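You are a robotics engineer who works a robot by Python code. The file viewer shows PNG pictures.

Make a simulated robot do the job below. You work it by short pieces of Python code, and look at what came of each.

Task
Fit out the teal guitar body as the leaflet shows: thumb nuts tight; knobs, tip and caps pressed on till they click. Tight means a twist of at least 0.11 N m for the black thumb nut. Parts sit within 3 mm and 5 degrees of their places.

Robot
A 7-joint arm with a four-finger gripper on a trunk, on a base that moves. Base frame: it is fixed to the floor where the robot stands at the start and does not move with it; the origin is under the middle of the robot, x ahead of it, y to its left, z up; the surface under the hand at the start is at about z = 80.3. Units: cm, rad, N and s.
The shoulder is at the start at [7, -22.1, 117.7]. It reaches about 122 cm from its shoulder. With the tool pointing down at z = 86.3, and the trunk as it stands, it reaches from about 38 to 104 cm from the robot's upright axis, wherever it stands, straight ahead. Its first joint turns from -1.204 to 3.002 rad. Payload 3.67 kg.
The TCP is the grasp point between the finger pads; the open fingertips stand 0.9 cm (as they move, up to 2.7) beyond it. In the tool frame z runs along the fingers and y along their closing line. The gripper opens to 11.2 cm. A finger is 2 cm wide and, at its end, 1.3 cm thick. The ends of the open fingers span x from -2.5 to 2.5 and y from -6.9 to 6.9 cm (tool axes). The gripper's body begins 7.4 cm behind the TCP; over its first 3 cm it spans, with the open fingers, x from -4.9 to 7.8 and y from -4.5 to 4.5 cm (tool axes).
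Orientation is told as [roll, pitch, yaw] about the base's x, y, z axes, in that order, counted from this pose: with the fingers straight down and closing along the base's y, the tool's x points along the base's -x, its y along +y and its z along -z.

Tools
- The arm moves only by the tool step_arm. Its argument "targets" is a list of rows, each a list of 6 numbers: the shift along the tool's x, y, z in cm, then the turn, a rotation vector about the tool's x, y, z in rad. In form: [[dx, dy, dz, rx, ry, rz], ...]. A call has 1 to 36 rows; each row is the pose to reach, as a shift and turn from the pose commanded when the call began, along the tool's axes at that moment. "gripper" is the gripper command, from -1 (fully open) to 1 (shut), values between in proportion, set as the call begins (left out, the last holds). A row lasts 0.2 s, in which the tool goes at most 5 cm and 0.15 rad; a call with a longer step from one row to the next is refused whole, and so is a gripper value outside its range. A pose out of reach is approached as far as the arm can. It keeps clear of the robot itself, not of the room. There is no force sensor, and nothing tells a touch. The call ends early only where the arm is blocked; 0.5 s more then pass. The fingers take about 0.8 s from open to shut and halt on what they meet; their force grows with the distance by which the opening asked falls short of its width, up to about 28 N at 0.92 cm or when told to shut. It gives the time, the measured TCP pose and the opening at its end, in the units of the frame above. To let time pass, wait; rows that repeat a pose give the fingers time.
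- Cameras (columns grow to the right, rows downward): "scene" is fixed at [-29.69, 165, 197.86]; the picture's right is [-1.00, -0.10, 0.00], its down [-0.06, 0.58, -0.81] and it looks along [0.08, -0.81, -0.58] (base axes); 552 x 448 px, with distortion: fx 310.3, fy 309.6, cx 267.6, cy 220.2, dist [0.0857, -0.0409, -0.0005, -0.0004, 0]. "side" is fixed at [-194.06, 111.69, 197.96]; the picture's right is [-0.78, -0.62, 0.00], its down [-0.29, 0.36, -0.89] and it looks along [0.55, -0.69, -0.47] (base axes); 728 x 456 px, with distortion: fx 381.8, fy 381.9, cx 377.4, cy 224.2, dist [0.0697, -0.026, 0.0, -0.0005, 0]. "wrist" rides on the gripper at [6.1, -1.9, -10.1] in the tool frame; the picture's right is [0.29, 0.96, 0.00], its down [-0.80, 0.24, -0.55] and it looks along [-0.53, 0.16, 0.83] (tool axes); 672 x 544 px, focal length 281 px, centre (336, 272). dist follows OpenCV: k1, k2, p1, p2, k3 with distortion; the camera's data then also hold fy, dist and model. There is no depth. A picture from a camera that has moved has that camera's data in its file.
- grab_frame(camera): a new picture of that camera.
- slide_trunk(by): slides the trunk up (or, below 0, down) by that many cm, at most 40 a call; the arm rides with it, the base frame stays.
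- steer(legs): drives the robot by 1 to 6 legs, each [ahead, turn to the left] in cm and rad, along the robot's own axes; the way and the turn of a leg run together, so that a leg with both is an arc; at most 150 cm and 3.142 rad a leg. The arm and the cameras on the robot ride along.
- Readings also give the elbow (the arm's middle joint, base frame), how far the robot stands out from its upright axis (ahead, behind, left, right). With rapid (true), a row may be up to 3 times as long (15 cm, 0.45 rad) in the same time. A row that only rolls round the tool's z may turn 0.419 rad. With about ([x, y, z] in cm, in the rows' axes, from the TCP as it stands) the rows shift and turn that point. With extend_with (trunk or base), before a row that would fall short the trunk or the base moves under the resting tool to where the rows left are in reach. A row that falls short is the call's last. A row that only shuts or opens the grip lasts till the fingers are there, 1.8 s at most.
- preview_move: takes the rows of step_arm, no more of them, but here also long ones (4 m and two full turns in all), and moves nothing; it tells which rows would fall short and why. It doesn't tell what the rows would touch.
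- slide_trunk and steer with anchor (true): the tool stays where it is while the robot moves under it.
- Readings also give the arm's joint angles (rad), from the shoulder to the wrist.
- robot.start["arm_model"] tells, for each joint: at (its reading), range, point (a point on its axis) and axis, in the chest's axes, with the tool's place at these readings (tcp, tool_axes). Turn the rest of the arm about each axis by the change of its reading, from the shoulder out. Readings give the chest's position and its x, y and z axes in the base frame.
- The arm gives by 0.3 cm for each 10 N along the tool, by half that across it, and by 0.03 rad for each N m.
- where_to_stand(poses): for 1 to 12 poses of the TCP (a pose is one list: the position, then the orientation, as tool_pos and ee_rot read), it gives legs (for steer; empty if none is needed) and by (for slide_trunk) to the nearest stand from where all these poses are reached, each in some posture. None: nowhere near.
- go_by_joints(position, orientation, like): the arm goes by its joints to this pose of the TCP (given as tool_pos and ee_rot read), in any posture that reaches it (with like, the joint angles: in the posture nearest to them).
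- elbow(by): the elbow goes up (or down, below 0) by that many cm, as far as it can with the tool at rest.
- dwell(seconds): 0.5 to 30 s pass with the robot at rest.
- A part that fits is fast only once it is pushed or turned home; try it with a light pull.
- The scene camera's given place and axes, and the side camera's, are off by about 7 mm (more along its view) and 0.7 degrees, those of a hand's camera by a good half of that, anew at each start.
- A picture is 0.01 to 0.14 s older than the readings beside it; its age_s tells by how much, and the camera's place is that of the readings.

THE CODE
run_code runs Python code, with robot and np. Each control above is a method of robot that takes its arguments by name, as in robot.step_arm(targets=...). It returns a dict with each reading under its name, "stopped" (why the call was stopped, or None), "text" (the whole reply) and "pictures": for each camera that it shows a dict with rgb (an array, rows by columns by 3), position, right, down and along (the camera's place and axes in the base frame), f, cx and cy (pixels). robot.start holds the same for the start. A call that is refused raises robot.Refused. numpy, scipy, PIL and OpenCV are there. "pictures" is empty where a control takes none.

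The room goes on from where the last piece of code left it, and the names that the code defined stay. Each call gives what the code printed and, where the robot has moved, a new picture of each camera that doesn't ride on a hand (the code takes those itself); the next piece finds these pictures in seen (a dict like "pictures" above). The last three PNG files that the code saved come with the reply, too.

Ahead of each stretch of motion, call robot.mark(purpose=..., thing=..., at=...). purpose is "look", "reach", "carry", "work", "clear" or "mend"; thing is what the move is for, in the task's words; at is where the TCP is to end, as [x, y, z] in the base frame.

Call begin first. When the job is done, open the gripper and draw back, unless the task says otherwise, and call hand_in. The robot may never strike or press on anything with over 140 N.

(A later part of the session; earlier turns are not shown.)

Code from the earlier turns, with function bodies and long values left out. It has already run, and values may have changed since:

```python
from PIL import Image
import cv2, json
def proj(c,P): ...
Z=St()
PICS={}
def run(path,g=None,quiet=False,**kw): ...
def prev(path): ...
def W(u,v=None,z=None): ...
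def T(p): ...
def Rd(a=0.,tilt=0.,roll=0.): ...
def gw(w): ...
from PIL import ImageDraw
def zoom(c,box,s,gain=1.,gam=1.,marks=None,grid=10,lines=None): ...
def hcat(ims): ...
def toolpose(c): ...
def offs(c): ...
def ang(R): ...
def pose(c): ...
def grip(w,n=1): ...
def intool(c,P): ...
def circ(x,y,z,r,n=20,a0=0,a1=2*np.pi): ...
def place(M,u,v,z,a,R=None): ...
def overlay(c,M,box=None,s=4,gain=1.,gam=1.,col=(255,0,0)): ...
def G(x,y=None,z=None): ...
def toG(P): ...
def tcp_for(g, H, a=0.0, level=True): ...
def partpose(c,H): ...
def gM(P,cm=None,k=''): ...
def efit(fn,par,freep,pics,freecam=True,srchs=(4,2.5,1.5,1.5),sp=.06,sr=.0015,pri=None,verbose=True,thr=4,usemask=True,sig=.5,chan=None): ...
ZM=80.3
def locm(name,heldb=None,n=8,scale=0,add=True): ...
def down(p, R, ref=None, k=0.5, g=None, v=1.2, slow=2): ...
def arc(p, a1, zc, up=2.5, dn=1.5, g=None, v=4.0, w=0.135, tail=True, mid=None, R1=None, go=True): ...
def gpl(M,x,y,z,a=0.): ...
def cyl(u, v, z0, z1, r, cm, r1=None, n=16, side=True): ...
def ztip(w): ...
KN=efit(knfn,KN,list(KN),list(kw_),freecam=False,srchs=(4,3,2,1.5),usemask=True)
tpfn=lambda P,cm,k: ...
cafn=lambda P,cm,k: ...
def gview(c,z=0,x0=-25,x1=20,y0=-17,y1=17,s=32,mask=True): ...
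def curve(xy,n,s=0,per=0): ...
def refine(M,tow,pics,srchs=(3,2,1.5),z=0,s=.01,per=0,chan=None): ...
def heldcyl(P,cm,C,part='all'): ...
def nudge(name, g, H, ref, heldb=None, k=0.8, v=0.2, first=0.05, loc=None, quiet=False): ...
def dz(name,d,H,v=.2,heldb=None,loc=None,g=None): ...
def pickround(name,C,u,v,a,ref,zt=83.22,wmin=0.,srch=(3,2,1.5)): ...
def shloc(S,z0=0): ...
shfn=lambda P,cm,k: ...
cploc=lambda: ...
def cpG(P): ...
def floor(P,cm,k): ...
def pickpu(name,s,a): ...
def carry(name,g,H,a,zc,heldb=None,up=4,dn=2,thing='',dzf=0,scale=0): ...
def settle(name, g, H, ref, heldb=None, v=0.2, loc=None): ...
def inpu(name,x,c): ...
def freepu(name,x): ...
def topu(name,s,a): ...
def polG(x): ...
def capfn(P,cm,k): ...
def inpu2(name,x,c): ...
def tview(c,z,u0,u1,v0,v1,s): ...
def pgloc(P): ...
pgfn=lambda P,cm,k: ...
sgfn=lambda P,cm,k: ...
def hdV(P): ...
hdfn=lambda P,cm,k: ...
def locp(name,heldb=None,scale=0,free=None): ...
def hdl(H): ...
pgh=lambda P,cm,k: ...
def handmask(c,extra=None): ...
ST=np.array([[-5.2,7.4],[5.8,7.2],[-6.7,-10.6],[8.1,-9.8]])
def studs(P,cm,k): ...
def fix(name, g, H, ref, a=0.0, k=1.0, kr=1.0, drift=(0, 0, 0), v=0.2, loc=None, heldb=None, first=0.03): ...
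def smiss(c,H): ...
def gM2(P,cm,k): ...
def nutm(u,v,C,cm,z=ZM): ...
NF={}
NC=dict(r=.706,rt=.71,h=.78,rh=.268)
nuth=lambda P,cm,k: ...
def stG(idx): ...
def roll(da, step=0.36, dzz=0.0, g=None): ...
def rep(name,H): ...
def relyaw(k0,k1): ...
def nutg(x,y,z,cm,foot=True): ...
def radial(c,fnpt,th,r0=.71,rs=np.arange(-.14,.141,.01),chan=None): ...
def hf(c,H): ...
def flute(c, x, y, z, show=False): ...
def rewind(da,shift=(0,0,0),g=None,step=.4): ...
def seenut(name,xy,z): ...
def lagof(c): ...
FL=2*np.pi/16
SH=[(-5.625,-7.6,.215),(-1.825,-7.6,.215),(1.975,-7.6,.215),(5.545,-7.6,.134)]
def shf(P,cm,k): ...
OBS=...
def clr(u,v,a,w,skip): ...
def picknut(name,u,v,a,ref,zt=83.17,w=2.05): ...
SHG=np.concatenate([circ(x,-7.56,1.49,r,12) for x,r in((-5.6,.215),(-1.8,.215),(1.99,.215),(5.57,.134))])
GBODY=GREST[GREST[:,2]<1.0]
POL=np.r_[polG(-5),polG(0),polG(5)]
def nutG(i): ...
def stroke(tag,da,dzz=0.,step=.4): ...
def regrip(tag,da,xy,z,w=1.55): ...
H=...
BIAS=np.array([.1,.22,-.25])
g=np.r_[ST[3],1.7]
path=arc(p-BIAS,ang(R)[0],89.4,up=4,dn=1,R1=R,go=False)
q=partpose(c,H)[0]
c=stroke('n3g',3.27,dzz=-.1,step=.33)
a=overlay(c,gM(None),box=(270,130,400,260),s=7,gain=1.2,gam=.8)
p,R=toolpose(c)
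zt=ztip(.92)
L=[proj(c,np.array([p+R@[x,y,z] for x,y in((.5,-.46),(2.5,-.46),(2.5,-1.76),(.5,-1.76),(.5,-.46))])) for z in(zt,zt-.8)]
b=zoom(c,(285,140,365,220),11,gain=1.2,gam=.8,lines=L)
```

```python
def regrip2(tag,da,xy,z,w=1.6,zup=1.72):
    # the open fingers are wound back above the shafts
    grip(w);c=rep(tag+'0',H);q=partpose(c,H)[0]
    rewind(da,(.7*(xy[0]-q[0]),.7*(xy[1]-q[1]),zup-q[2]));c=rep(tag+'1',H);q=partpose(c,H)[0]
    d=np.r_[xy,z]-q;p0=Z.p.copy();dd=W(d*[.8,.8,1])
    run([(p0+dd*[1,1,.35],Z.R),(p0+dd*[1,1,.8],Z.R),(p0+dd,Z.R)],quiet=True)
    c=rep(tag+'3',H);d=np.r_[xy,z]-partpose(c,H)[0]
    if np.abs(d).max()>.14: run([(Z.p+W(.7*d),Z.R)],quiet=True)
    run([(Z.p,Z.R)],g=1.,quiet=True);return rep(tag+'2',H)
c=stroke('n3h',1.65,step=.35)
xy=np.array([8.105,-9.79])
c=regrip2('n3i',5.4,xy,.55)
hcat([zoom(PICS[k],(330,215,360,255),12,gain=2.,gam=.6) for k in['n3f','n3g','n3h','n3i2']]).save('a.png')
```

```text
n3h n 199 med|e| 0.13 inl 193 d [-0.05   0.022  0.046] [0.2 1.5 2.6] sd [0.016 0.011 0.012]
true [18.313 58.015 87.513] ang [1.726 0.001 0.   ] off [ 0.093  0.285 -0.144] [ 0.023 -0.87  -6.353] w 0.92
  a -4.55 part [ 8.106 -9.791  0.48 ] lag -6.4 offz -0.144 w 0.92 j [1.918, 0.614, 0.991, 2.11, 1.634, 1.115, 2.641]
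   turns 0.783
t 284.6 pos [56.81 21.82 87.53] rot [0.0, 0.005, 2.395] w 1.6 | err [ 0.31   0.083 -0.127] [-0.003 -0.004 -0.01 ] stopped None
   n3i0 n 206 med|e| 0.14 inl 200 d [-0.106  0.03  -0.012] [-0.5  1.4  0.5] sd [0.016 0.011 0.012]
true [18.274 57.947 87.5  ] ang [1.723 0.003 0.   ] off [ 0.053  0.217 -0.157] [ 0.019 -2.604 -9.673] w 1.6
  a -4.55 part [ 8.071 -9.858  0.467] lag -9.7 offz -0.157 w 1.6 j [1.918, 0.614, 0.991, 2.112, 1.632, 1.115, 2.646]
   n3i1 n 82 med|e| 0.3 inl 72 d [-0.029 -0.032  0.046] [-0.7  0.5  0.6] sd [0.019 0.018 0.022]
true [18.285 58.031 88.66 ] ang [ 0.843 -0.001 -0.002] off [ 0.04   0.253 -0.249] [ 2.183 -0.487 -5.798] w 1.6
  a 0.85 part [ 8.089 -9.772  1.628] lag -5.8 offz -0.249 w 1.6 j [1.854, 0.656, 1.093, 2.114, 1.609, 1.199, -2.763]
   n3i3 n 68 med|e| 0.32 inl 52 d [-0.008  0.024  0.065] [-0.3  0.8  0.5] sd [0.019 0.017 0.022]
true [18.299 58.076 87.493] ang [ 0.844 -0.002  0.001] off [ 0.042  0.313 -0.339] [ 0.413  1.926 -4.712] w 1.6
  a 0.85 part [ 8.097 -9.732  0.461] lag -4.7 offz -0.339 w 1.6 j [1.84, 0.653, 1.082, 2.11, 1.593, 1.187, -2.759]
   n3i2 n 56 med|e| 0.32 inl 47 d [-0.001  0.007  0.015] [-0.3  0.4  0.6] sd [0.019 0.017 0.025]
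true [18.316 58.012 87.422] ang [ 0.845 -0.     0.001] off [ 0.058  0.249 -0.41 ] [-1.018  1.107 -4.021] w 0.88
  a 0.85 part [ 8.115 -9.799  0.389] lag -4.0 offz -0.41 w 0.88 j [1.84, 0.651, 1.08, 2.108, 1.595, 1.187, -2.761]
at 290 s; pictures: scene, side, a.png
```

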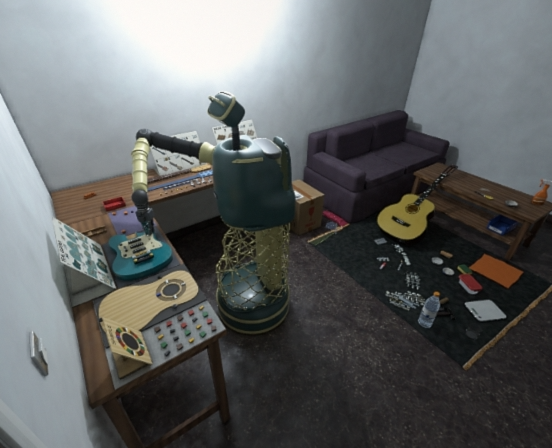

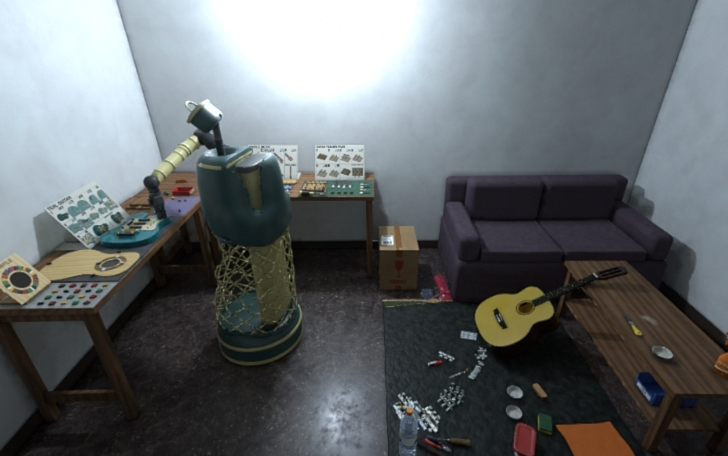

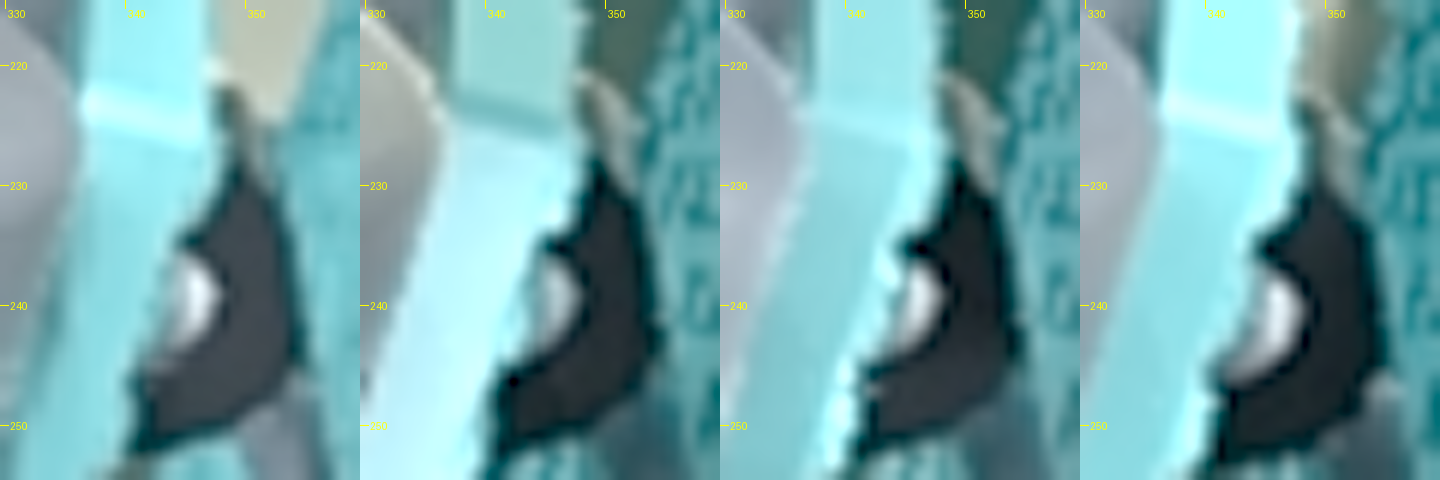

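```python
c=stroke('n3j',5.4)
c=regrip2('n3k',5.4,xy,.58)
c=stroke('n3l',5.4)
hcat([zoom(PICS[k],(330,215,360,255),12,gain=2.,gam=.6) for k in['n3i2','n3j','n3k2','n3l']]).save('a.png')
```

```text
n3j n 198 med|e| 0.15 inl 193 d [-0.047  0.022  0.014] [0.1 1.8 0.5] sd [0.016 0.011 0.012]
true [18.318 58.022 87.328] ang [ 1.723 -0.001  0.002] off [ 0.06   0.259 -0.505] [-2.09   0.55  -9.688] w 0.9
  a -4.55 part [ 8.106 -9.789  0.295] lag -9.7 offz -0.505 w 0.9 j [1.88, 0.634, 1.035, 2.11, 1.614, 1.152, 2.644]
   turns 1.642
t 293.7 pos [56.91 21.92 87.65] rot [0.0, 0.001, 2.402] w 1.59 | err [ 0.361  0.191 -0.182] [-0.001 -0.001 -0.003] stopped None
   n3k0 n 208 med|e| 0.15 inl 201 d [-0.01  -0.009  0.02 ] [-0.3  1.2  0.3] sd [0.016 0.011 0.012]
true [18.265 58.13  87.62 ] ang [ 1.729 -0.002  0.001] off [ 0.008  0.367 -0.212] [-1.655  1.48  -3.009] w 1.59
  a -4.55 part [ 8.052 -9.679  0.587] lag -3.0 offz -0.212 w 1.59 j [1.881, 0.634, 1.038, 2.108, 1.62, 1.154, 2.634]
   n3k1 n 77 med|e| 0.27 inl 68 d [-0.063 -0.023  0.068] [0.5 0.6 1. ] sd [0.019 0.017 0.022]
true [18.307 58.012 88.781] ang [ 0.85  -0.002 -0.002] off [ 0.012  0.326 -0.184] [3.227 0.392 1.306] w 1.59
  a 0.85 part [ 8.108 -9.788  1.748] lag 1.3 offz -0.184 w 1.59 j [1.834, 0.663, 1.112, 2.114, 1.6, 1.215, -2.77]
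   n3k3 n 68 med|e| 0.3 inl 56 d [-0.022  0.044  0.056] [-0.6  0.9  0.7] sd [0.019 0.017 0.022]
true [18.276 58.004 87.658] ang [ 0.847 -0.001 -0.002] off [-0.016  0.32  -0.14 ] [ 1.742 -0.393 -2.407] w 1.59
  a 0.85 part [ 8.08  -9.8    0.625] lag -2.4 offz -0.14 w 1.59 j [1.822, 0.66, 1.101, 2.11, 1.583, 1.203, -2.761]
   n3k2 n 55 med|e| 0.3 inl 46 d [-0.014  0.046  0.047] [0.3 0.6 1.1] sd [0.02  0.017 0.026]
true [18.311 57.993 87.631] ang [ 0.847 -0.002 -0.003] off [ 0.019  0.308 -0.167] [ 3.218 -0.666 -1.974] w 0.92
  a 0.85 part [ 8.115 -9.808  0.598] lag -2.0 offz -0.167 w 0.92 j [1.822, 0.66, 1.101, 2.112, 1.583, 1.203, -2.759]
   n3l n 199 med|e| 0.13 inl 193 d [-0.011  0.089 -0.016] [-0.1  0.6  0. ] sd [0.016 0.011 0.012]
true [18.319 58.002 87.518] ang [ 1.728 -0.002 -0.004] off [ 0.027  0.318 -0.279] [ 3.164  2.386 -4.044] w 0.92
  a -4.55 part [ 8.102 -9.794  0.486] lag -4.0 offz -0.279 w 0.92 j [1.843, 0.651, 1.075, 2.112, 1.59, 1.182, 2.642]
   turns 2.502
at 302 s; pictures: scene, side, a.png
```

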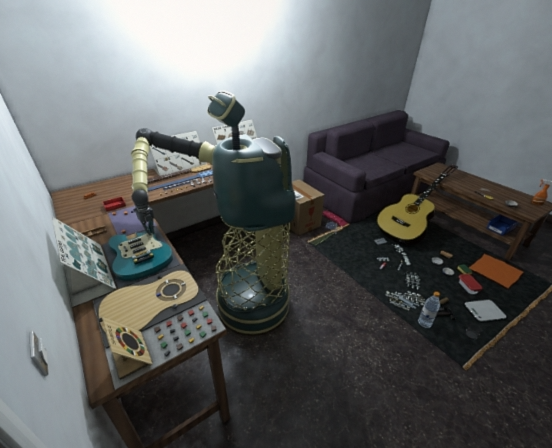

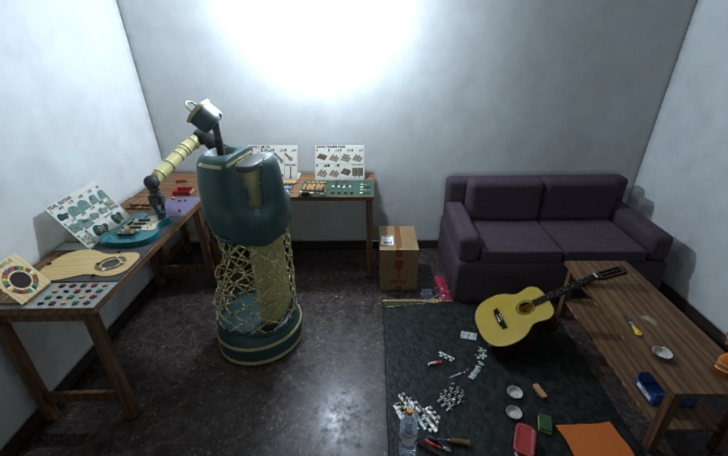

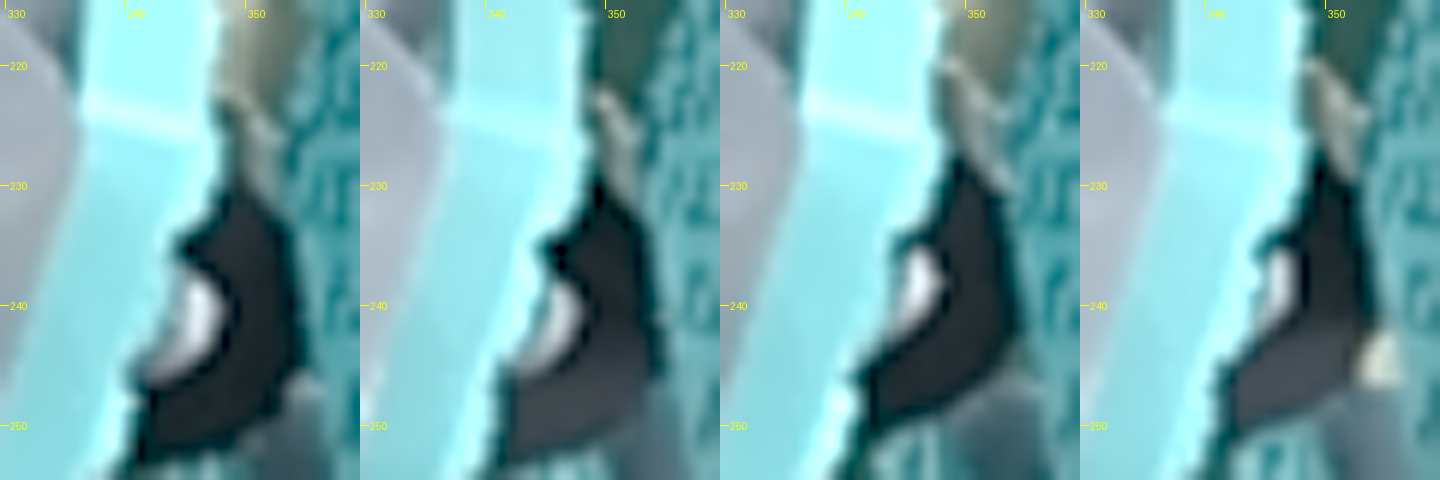

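```python
c=regrip2('n3m',4.2,xy,.46)
c=stroke('n3n',2.75)
c=stroke('n3o',2.5*FL,step=.33)
hcat([zoom(PICS[k],(330,215,360,255),12,gain=2.,gam=.6) for k in['n3m2','n3n','n3o']]).save('a.png')
```

```text
t 302.3 pos [56.76 21.76 87.47] rot [-0.001, -0.001, 2.399] w 1.61 | err [ 0.251  0.107 -0.327] [ 0.001  0.    -0.006] stopped None
   n3m0 n 207 med|e| 0.15 inl 198 d [-0.005  0.069 -0.009] [-0.   1.5  0.4] sd [0.016 0.011 0.013]
true [18.38  58.    87.487] ang [ 1.726 -0.003 -0.003] off [ 0.088  0.316 -0.31 ] [ 2.331  3.167 -5.869] w 1.61
  a -4.55 part [ 8.161 -9.799  0.454] lag -5.9 offz -0.31 w 1.61 j [1.841, 0.653, 1.075, 2.112, 1.59, 1.18, 2.642]
   n3m1 n 151 med|e| 0.23 inl 134 d [ 0.006  0.021 -0.005] [-1.  -1.  -0.1] sd [0.02  0.013 0.015]
true [18.283 58.1   88.84 ] ang [-0.356  0.    -0.   ] off [ 0.03   0.409 -0.223] [-0.494  0.077 -4.875] w 1.61
  a -0.35 part [ 8.09  -9.727  1.807] lag -4.9 offz -0.223 w 1.61 j [1.82, 0.672, 1.134, 2.114, 1.599, 1.232, -1.567]
   n3m3 n 132 med|e| 0.2 inl 122 d [-0.021 -0.073  0.001] [-1.3 -0.5 -0.2] sd [0.02  0.012 0.014]
true [18.252 57.955 87.504] ang [-0.36  0.    0.  ] off [-0.013  0.315 -0.212] [-0.115  0.569 -8.612] w 1.61
  a -0.35 part [ 8.056 -9.871  0.471] lag -8.6 offz -0.212 w 1.61 j [1.806, 0.667, 1.122, 2.114, 1.578, 1.216, -1.553]
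   n3m2 n 136 med|e| 0.2 inl 123 d [-0.133 -0.025  0.064] [-1.1  0.5  0.5] sd [0.02  0.012 0.015]
true [18.326 58.036 87.446] ang [-0.36   0.     0.002] off [ 0.061  0.396 -0.269] [ 0.641  2.277 -8.928] w 0.92
  a -0.35 part [ 8.126 -9.788  0.414] lag -8.9 offz -0.269 w 0.92 j [1.806, 0.668, 1.122, 2.112, 1.576, 1.216, -1.555]
   n3n n 79 med|e| 0.26 inl 70 d [-0.132 -0.027 -0.017] [-0.3  0.7  0.3] sd [0.016 0.017 0.012]
true [18.306 58.002 87.415] ang [-3.107  0.006  0.002] off [ 0.042  0.361 -0.301] [ 6.016 -2.213 -6.155] w 0.92
  a -3.1 part [ 8.09  -9.802  0.382] lag -6.2 offz -0.301 w 0.92 j [1.803, 0.667, 1.124, 2.115, 1.566, 1.222, 1.201]
   turns 2.94
   n3o n 194 med|e| 0.12 inl 177 d [-0.043  0.09   0.035] [-0.7  0.9 -0.1] sd [0.013 0.012 0.011]
true [18.291 57.994 87.435] ang [2.198 0.007 0.002] off [ 0.026  0.354 -0.281] [ 2.588 -6.274 -2.69 ] w 0.97
  a -4.08 part [ 8.092 -9.807  0.403] lag -2.7 offz -0.281 w 0.97 j [1.812, 0.661, 1.117, 2.114, 1.574, 1.22, 2.176]
   turns 3.096
at 310 s; pictures: scene, side, a.png
```

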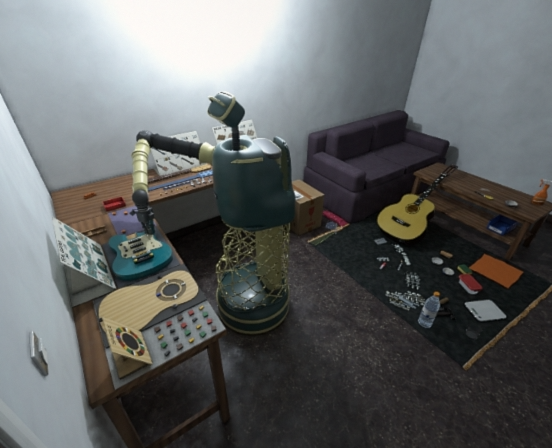

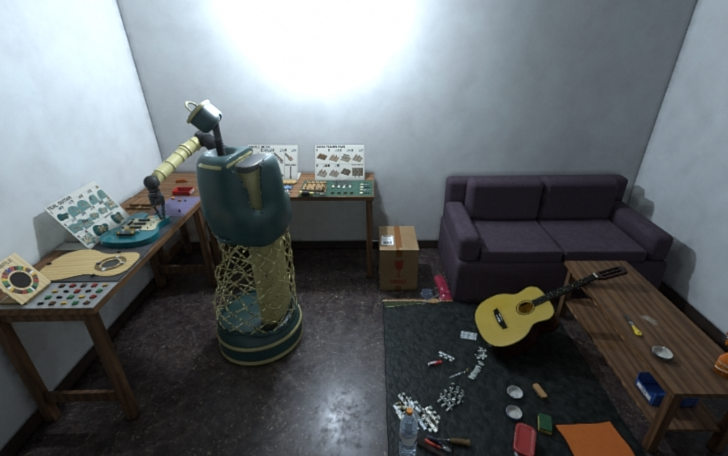

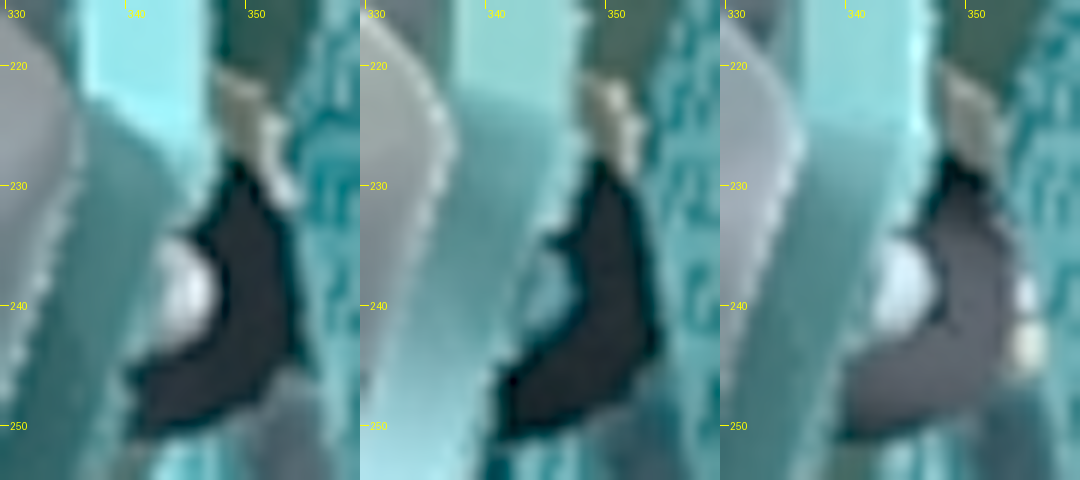

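```python
c=stroke('n3p',.6*FL)
hcat([zoom(PICS[k],(330,215,360,255),12,gain=2.,gam=.6) for k in['n3n','n3o','n3p']]).save('a.png')
```

```text
n3p n 204 med|e| 0.12 inl 199 d [-0.018 -0.042  0.064] [-1.2  1.8  0.9] sd [0.014 0.011 0.012]
true [18.31  58.001 87.432] ang [ 1.965  0.002 -0.003] off [ 0.045  0.361 -0.284] [ 4.14  -0.951 -0.016] w 1.01
  a -4.32 part [ 8.099 -9.793  0.4  ] lag -0.0 offz -0.284 w 1.01 j [1.798, 0.667, 1.124, 2.114, 1.564, 1.222, 2.41]
   turns 3.133
at 310 s; pictures: scene, side, a.png
```

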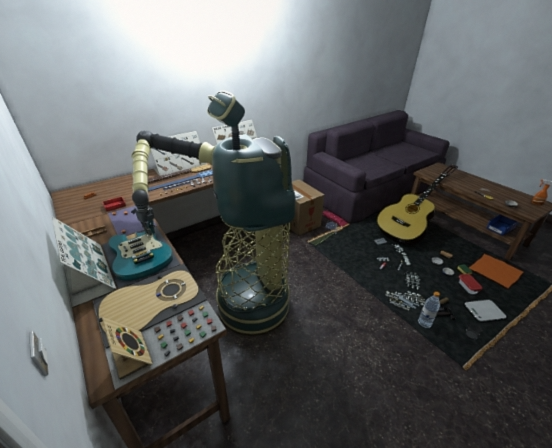

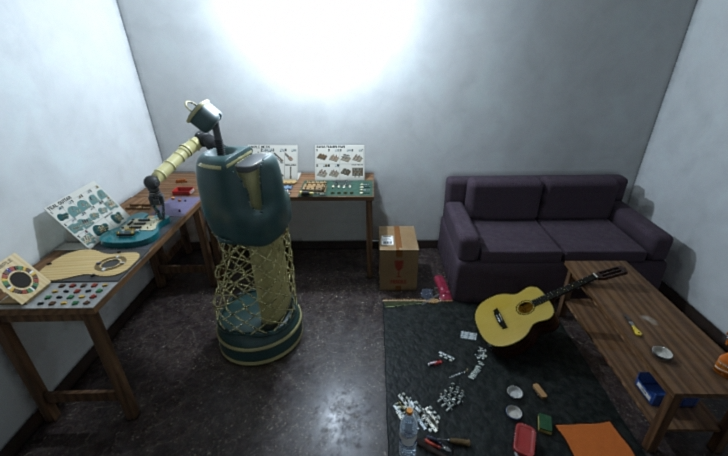

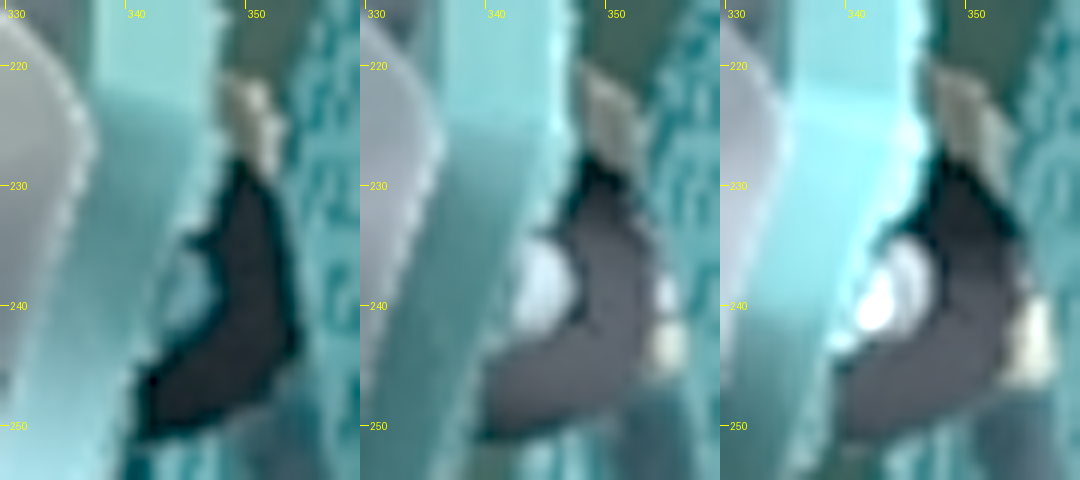

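```python
robot.mark(purpose='clear',thing='thumb nut 3',at=list(map(float,Z.p+[0,0,3])))
grip(1.6);c=rep('n3q',H);print('spring-back',relyaw('n3p','n3q'));seenut('n3q',ST[3],.3)
OBS.pop('N3',None)
u,v=NF[2]['u'],NF[2]['v'];aN=-3.16
print(clr(u,v,aN,2.0,['N2']))
robot.mark(purpose='reach',thing='thumb nut 4',at=list(map(float,W(u,v,83.17))))
arc((u-.1,v-.1,85.2),aN,89.6,up=2.4,dn=2)
c=locm('n4a')
Q=efit(lambda P,cm,k:place(np.r_[circ(0,0,NC['h'],NC['rh'],12),circ(0,0,NC['h'],NC['rt'],24)],P['u'],P['v'],ZM,0),dict(u=u,v=v),['u','v'],['n4a'],freecam=False,srchs=(2,1.5),thr=2,pri=dict(u=.05,v=.05))
a=overlay(c,np.r_[nutm(u,v,NC,c),cyl(KN['u2'],KN['v2'],ZM,ZM+KN['h'],KN['r'],c,KN['rt'])],box=(260,90,420,290),s=5,gain=1.5,gam=.7)
a.save('a.png')
```

```text
t 310.8 pos [56.71 21.92 87.56] rot [-0.003, 0.005, 2.629] w 1.64 | err [ 0.253  0.273 -0.156] [ 0.    -0.006 -0.009] stopped None
   n3q n 212 med|e| 0.11 inl 208 d [-0.026  0.082  0.021] [-0.2  2.3  0.4] sd [0.014 0.01  0.011]
true [18.237 58.089 87.541] ang [ 1.956  0.003 -0.004] off [-0.028  0.449 -0.175] [ 4.453 -1.015 -8.584] w 1.64
  a -4.32 part [ 8.027 -9.704  0.508] lag -8.6 offz -0.175 w 1.64 j [1.799, 0.665, 1.126, 2.11, 1.566, 1.223, 2.417]
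spring-back (array([-0.073,  0.088,  0.109]), array([ 0.3, -0. , -8.6]))
  nut at 8.115 -9.805 flute (17.2, 0.0195, 62)
0.7379551234285717
t 314.0 pos [81.79 -5.36 85.01] rot [-0.003, -0.002, -2.493] w 1.64 | err [ 0.149  0.007 -0.19 ] [ 0.001  0.003 -0.006] stopped None
   mat n 535 med 0.08 d [-0.075 -0.084  0.109] [0.3 1.5 0.2] sd [0.003 0.004 0.002]
true [55.04  60.502 85.096] ang [-3.165 -0.002 -0.005] off [-0.046  0.008 -0.104] [-1.871  5.469 -4.916] w 1.64
u=55.186(0.011) v=60.584(0.010)
   n4a n 24 med|e| 0.23 inl 19
at 314 s; pictures: scene, side, a.png
```

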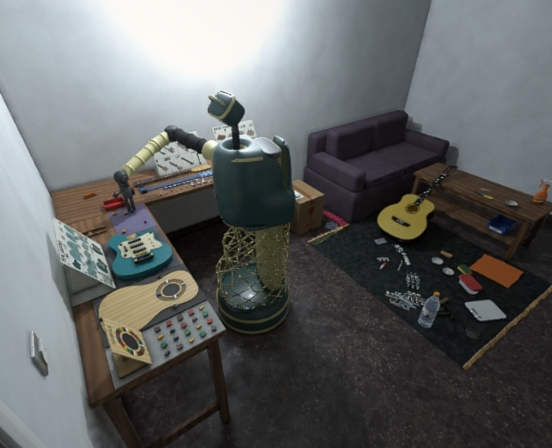

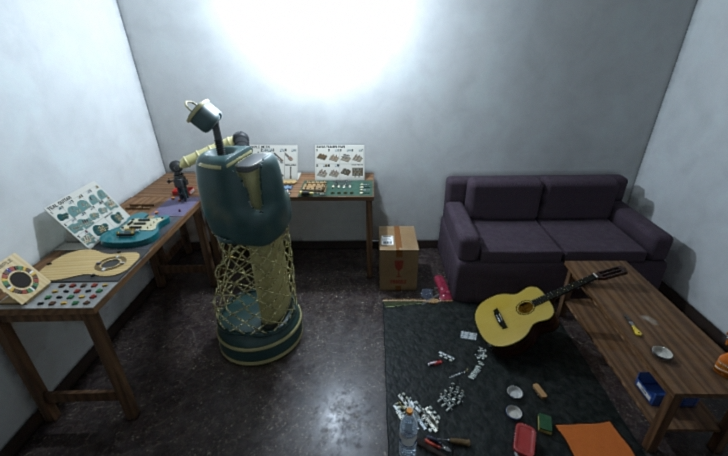

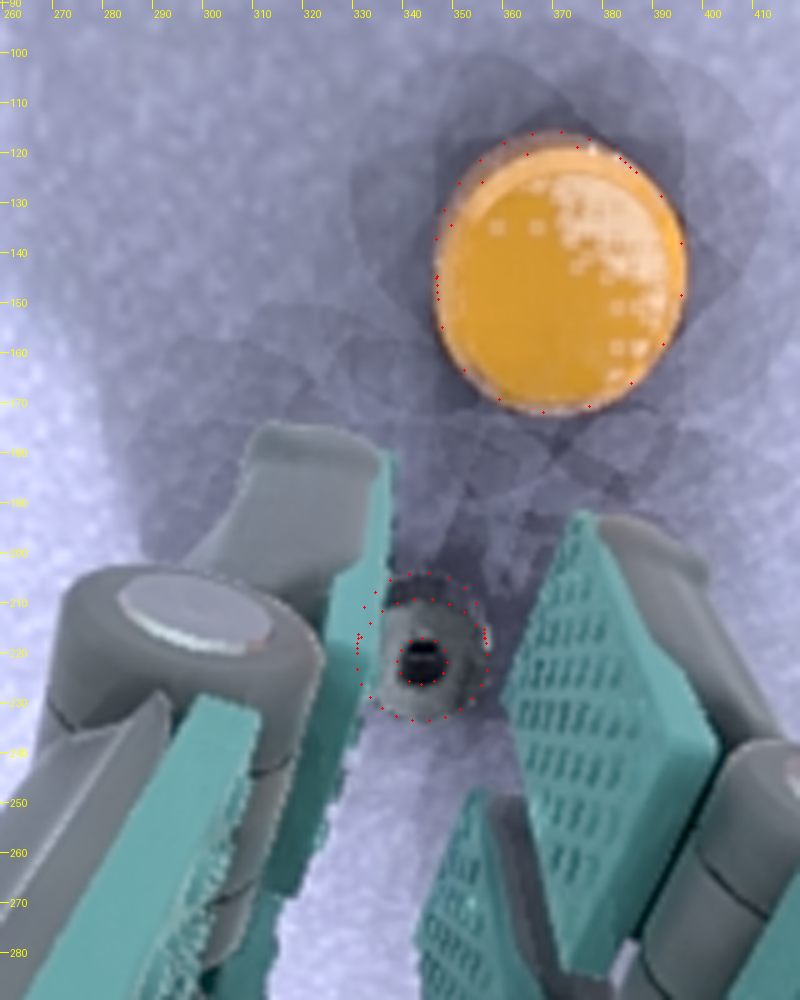

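```python
def picknut(name,u,v,a,ref,zt=83.17,w=2.05,exp=(.08,.09,-.2)):
    off=.45*T(offs(PICS[ref])[0])+.55*np.array(exp)
    down(np.array([u,v,zt])-off,Rd(a),None,v=1.0,g=gw(w))
    c=locm(name+'b');t=intool(c,W(u,v,ZM));print('in tool',t)
    if max(abs(t[0]),abs(t[1]))>.2 or abs(t[2]-(zt-ZM))>.14: print('CHECK');return c,None
    grip(0.);c=locm(name+'c',add=False)
    H=dict(x=.015,y=0.,h=ZM-toolpose(c)[0][2],rx=0,ry=0,rz=0);print(H);return c,H
c,H=picknut('n4',u,v,aN,'n4a',zt=83.18,w=2.0)
if H: overlay(c,nuth(H,c,0),box=(320,205,370,265),s=10,gain=2,gam=.6).save('a.png')
```

```text
t 315.6 pos [81.91 -5.5  83.24] rot [0.002, 0.006, -2.493] w 2.05 | err [ 0.185 -0.102 -0.097] [ 0.002 -0.006 -0.006] stopped None
   mat n 477 med 0.07 d [-0.063 -0.074  0.012] [0.  3.1 0.5] sd [0.002 0.004 0.002]
true [55.32  60.531 83.233] ang [-3.165  0.005 -0.001] off [ 0.157 -0.01  -0.104] [ 5.16   1.339 -4.841] w 2.05
in tool [ 0.045 -0.131  2.933]
t 316.2 pos [82.02 -5.48 83.2 ] rot [0.0, 0.006, -2.493] w 0.94 | err [ 0.295 -0.082 -0.137] [ 0.004 -0.005 -0.006] stopped None
   mat n 475 med 0.06 d [-0.012 -0.05   0.071] [-0.2  1.3  0.8] sd [0.002 0.004 0.002]
true [55.297 60.597 83.27 ] ang [-3.165  0.005 -0.002] off [ 0.134  0.056 -0.067] [ 4.861  2.175 -4.832] w 0.94
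{'x': 0.015, 'y': 0.0, 'h': np.float64(-2.9697054430874914), 'rx': 0, 'ry': 0, 'rz': 0}
at 316 s; pictures: scene, side, a.png
```

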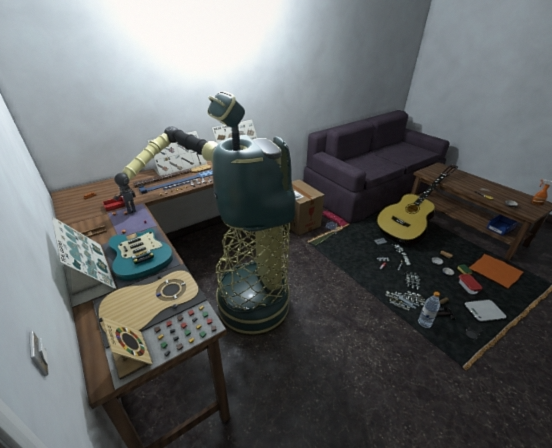

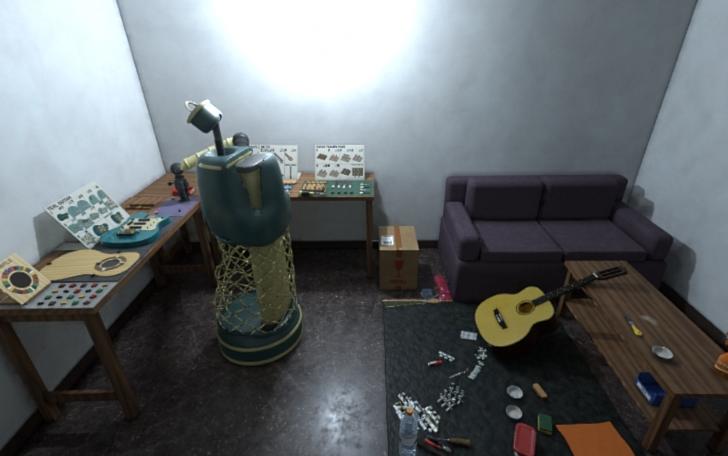

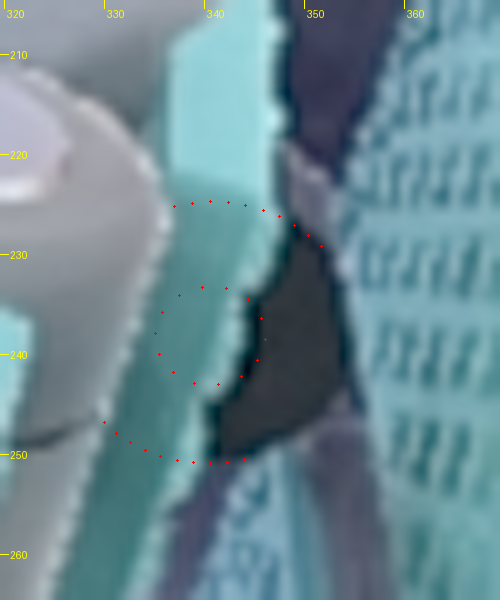

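```python
GM=np.r_[GBODY,SHG,POL,nutG(1),nutG(0),nutG(3)]
BIAS=np.array([.1,.28,-.25])
g=np.r_[ST[2],1.7]
c=carry('n4d',g,H,-1.15,89.7,up=4,dn=1,thing='thumb nut 4',dzf=1.1)
print(Z.last['text'][:300])
P=dict(h=1.49,**{f'{a}{i}':SH[i][j] for i in range(4) for j,a in enumerate('xy')})
P=efit(shf,P,list(P),['n4d','n3g','n3h','n3j','n3o','n3p','n2k','n1h','n1I'],freecam=False,srchs=(2,1.5,1.5),pri={k:.1 for k in P})
overlay(c,np.r_[gM(None),gpl(stG([2]),0,0,0)],box=(0,0,672,400),s=2).save('a.png')
```

```text
t 320.5 pos [46.98 32.79 88.87] rot [-0.001, 0.001, -0.474] w 0.94 | err [ 0.424  0.038 -0.282] [-0.     0.001 -0.006] stopped None
   n4d n 45 med|e| 0.21 inl 42 d [-0.064  0.056  0.014] [-1.6 -0.3  2.2] sd [0.022 0.027 0.028]
true [ 3.6   57.186 88.854] ang [-1.144  0.001 -0.004] off [ 0.19   0.366 -0.298] [-3.942 -1.038 -2.919] w 0.94
  part [ -6.606 -10.527   1.652] [-0.003 -0.003 -1.153] miss [ 0.094  0.073 -0.048]
time_s: 320.5
tool_pos: [46.98, 32.79, 88.87]
ee_rot: [-0.001, 0.001, -0.474]
width: 0.94
joint angles: [1.778, 0.396, 1.213, 2.059, 1.616, 1.241, -0.55]
elbow: [67.45, -7.57, 126.61]
joints allow a turn about the tool's z of: [3.491, -2.443]
trunk travel left (down, up): [-62.6, 21.4]
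robot x, y, h
h=1.469(0.006) x0=-5.611(0.013) y0=-7.600(0.013) x1=-1.816(0.008) y1=-7.569(0.007) x2=2.007(0.008) y2=-7.576(0.007) x3=5.576(0.008) y3=-7.577(0.008)
   n4d n 12 med|e| 0.21 inl 12
   n3g n 29 med|e| 0.3 inl 25
   n3h n 0 med|e| None inl 0
   n3j n 0 med|e| None inl 0
   n3o n 33 med|e| 0.33 inl 23
   n3p n 0 med|e| None inl 0
   n2k n 12 med|e| 0.25 inl 11
   n1h n 17 med|e| 0.17 inl 17
   n1I n 35 med|e| 0.17 inl 33
at 321 s; pictures: scene, side, a.png
```

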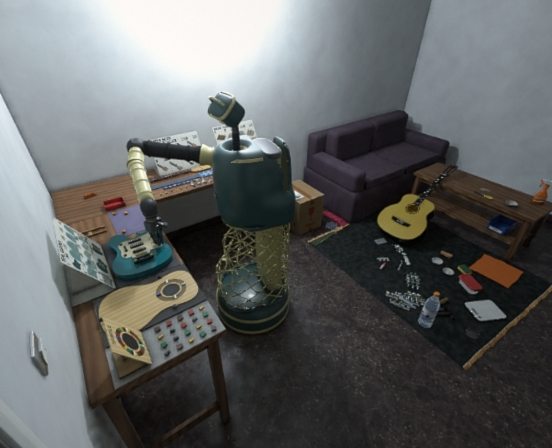

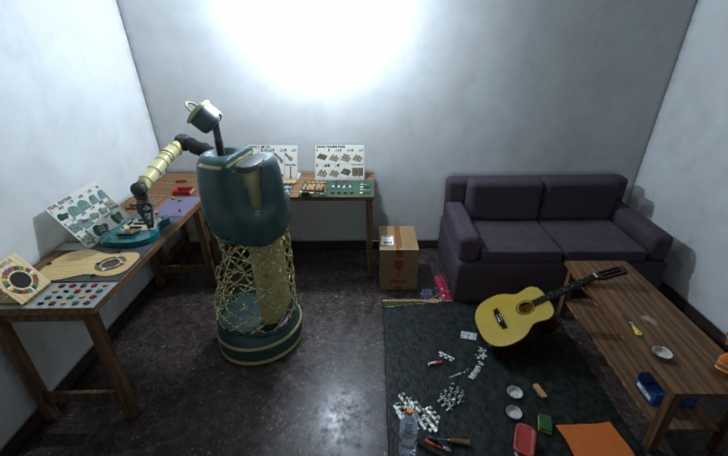

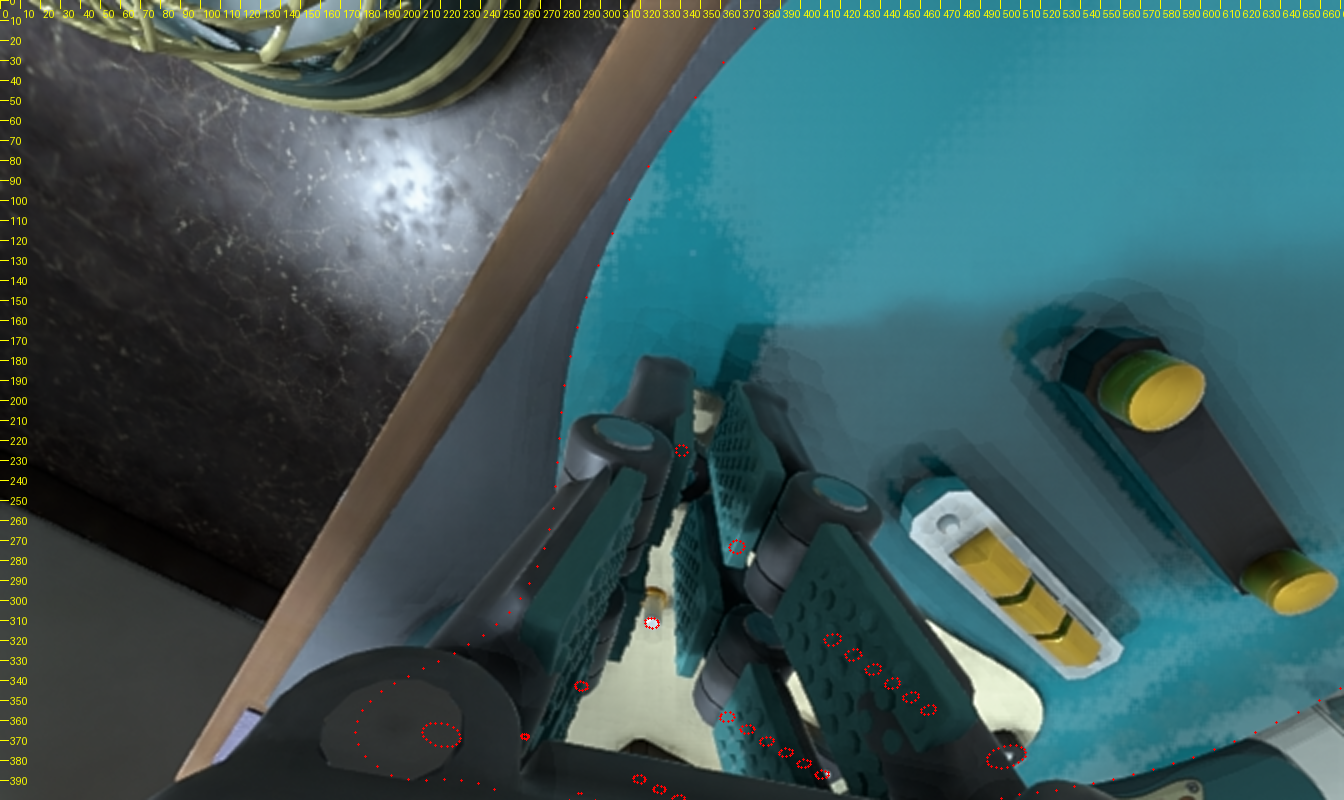

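```python
ks=[k for k in PICS if k[:2] in('n1','n2','n3') and toG(toolpose(PICS[k])[0])[0]<12 and toG(toolpose(PICS[k])[0])[2]>2]
print(len(ks))
x0,x1,y0,y1,s=-11,12,-14,11,20
num=0;den=0
for k in ks:
    im,m=gview(PICS[k],.31,x0,x1,y0,y1,s)
    pg=(im[...,0]>.75*im[...,1])&(im[...,1]>im[...,2]-2)&(im[...,1]>70)
    teal=(im[...,0]<.72*im[...,1])&(im[...,2]>im[...,1]*.95)
    num=num+(pg&m);den=den+((pg|teal)&m)
fr=num/np.maximum(den,1)
m=(fr>.5).astype(np.uint8);m=cv2.morphologyEx(m,cv2.MORPH_OPEN,np.ones((3,3),np.uint8))
cn=max(cv2.findContours(m,cv2.RETR_EXTERNAL,cv2.CHAIN_APPROX_NONE)[0],key=cv2.contourArea)[:,0]
xy_=np.c_[x0+cn[:,0]/s,y1-cn[:,1]/s][::4]
PO=curve(np.r_[xy_,xy_[:1]],150,s=.35,per=1)
PO=refine(PO,lambda M,k:gpl(M,0,0,.31),ks[::2],srchs=(3,2,1.5),s=.01,per=1,chan=lambda c:c['f32'][...,0].astype(np.float32))
im=Image.fromarray((fr*255).astype(np.uint8)).convert('RGB');d=ImageDraw.Draw(im)
for x,y in PO[:,:2]: d.ellipse([(x-x0)*s-1,(y1-y)*s-1,(x-x0)*s+1,(y1-y)*s+1],fill=(255,0,0))
POg=PO.copy();POg[:,2]=.31
hcat([im,overlay(PICS['n3o'],gpl(POg,0,0,0),box=(0,0,672,400),s=1.3)]).save('a.png')
def capf(P,cm,k): return gpl(np.r_[circ(P['x0'],P['y0'],P['z'],P['r'],20),circ(P['x1'],P['y1'],P['z'],P['r'],20)],0,0,0)
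kk=['n2d','n2f','n2m','n2n','n2o','n2h1','n1d','n1i','n4d']
CP_=efit(capf,dict(x0=-15,y0=-4.1,x1=-15,y1=4.1,z=2.85,r=.68),['x0','y0','x1','y1','z','r'],kk,freecam=False,srchs=(4,2.5,1.5,1.5))
hcat([overlay(PICS[k],capf(CP_,0,0),s=3) for k in['n2d','n2o','n4d']]).save('b.png')
```

```text
75
refined 150 150 0.008536009078379555
x0=-14.971(0.006) y0=-4.054(0.007) x1=-14.985(0.004) y1=4.114(0.004) z=2.895(0.004) r=0.725(0.002)
   n2d n 20 med|e| 0.21 inl 20
   n2f n 20 med|e| 0.16 inl 20
   n2m n 0 med|e| None inl 0
   n2n n 40 med|e| 0.17 inl 37
   n2o n 20 med|e| 0.32 inl 19
   n2h1 n 14 med|e| 0.42 inl 11
   n1d n 10 med|e| 0.57 inl 7
   n1i n 20 med|e| 0.39 inl 17
   n4d n 38 med|e| 0.21 inl 38
at 321 s; pictures: a.png, b.png
```

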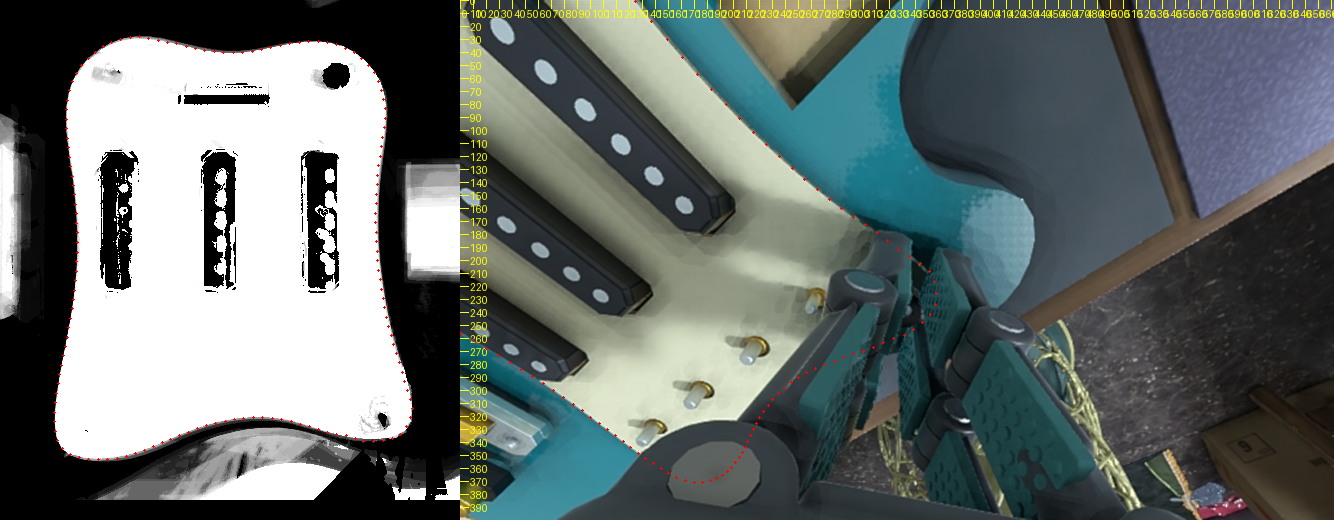

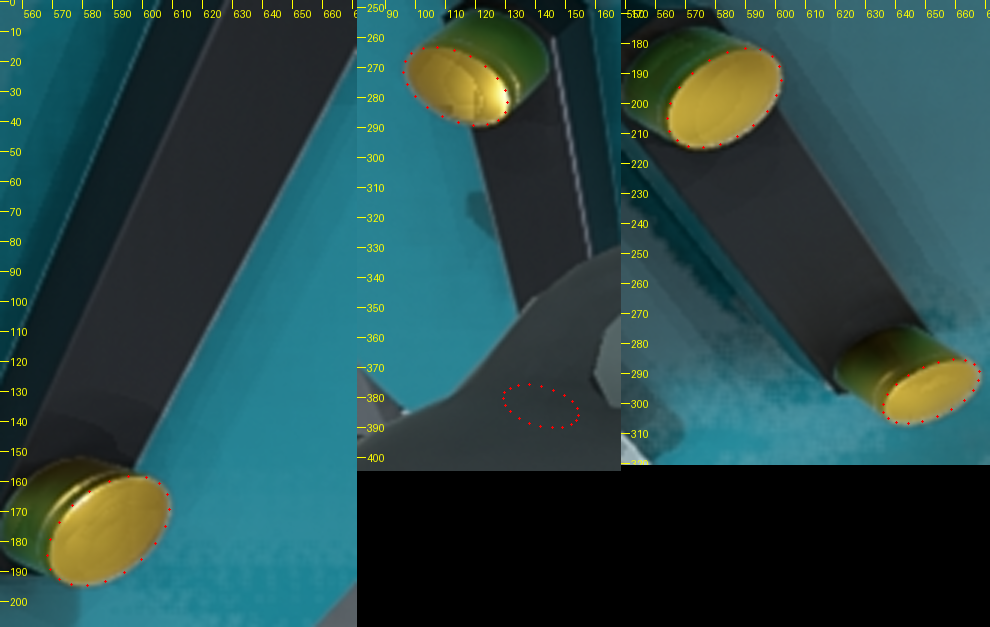

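```python
CAPS=np.r_[circ(-14.985,-4.09,2.895,.725,20),circ(-14.985,4.114,2.895,.725,20)]
SHX=[(-5.61,-7.585),(-1.81,-7.575),(2.0,-7.577),(5.578,-7.577)]
SHG=np.concatenate([circ(*SHX[i],1.475,SH[i][2],12) for i in range(4)])
GM=np.r_[GBODY,SHG,POL,nutG(1),nutG(0),nutG(3),CAPS,POg]
c=PICS['n4d'];efit(gM,{},[],['n4d'],srchs=(2,1.5,1.5));pose(c);print(partpose(c,H))
c=nudge('n4e',np.r_[ST[2],.98],H,PICS['n4d'],k=.8,v=.2);print(T(offs(c)[0]))
q=partpose(c,H)[0]
if q[2]<1.1 and np.linalg.norm(q[:2]-ST[2])<.13:
    c=nudge('n4f',np.r_[ST[2],.42],H,PICS['n4e'],k=.7,v=.18,first=.03);print(T(offs(c)[0]))
overlay(c,gM(None),box=(0,0,672,400),s=2).save('a.png')
```

```text
n4d n 90 med|e| 0.2 inl 86 d [-0.093  0.031 -0.016] [-0.5 -1.   1.5] sd [0.015 0.018 0.012]
true [ 3.58  57.168 88.831] ang [-1.145 -0.    -0.003] off [ 0.171  0.348 -0.32 ] [-2.856 -1.729 -3.608] w 0.94
(array([ -6.623, -10.541,   1.63 ]), array([-0.002, -0.003, -1.154]))
   n4e n 85 med|e| 0.22 inl 77 d [-0.003  0.021 -0.023] [-0.6 -1.5  2.5] sd [0.014 0.017 0.012]
true [ 3.435 57.1   88.242] ang [-1.146 -0.002 -0.002] off [ 0.086  0.327 -0.26 ] [-1.184 -2.205 -5.177] w 0.94
  part [ -6.768 -10.603   1.04 ] [ 0.    -0.003 -1.155] miss [-0.068 -0.003  0.06 ]
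[ 0.086  0.327 -0.26 ]
   n4f n 77 med|e| 0.26 inl 73 d [-0.032  0.024 -0.005] [-0.6 -1.7  1.7] sd [0.014 0.017 0.011]
true [ 3.54  57.137 87.734] ang [-1.145 -0.002 -0.006] off [ 0.144  0.362 -0.148] [-4.776 -4.132 -4.081] w 0.94
  part [ -6.657 -10.578   0.532] [-0.002 -0.006 -1.154] miss [0.043 0.022 0.112]
[ 0.144  0.362 -0.148]
at 323 s; pictures: scene, side, a.png
```

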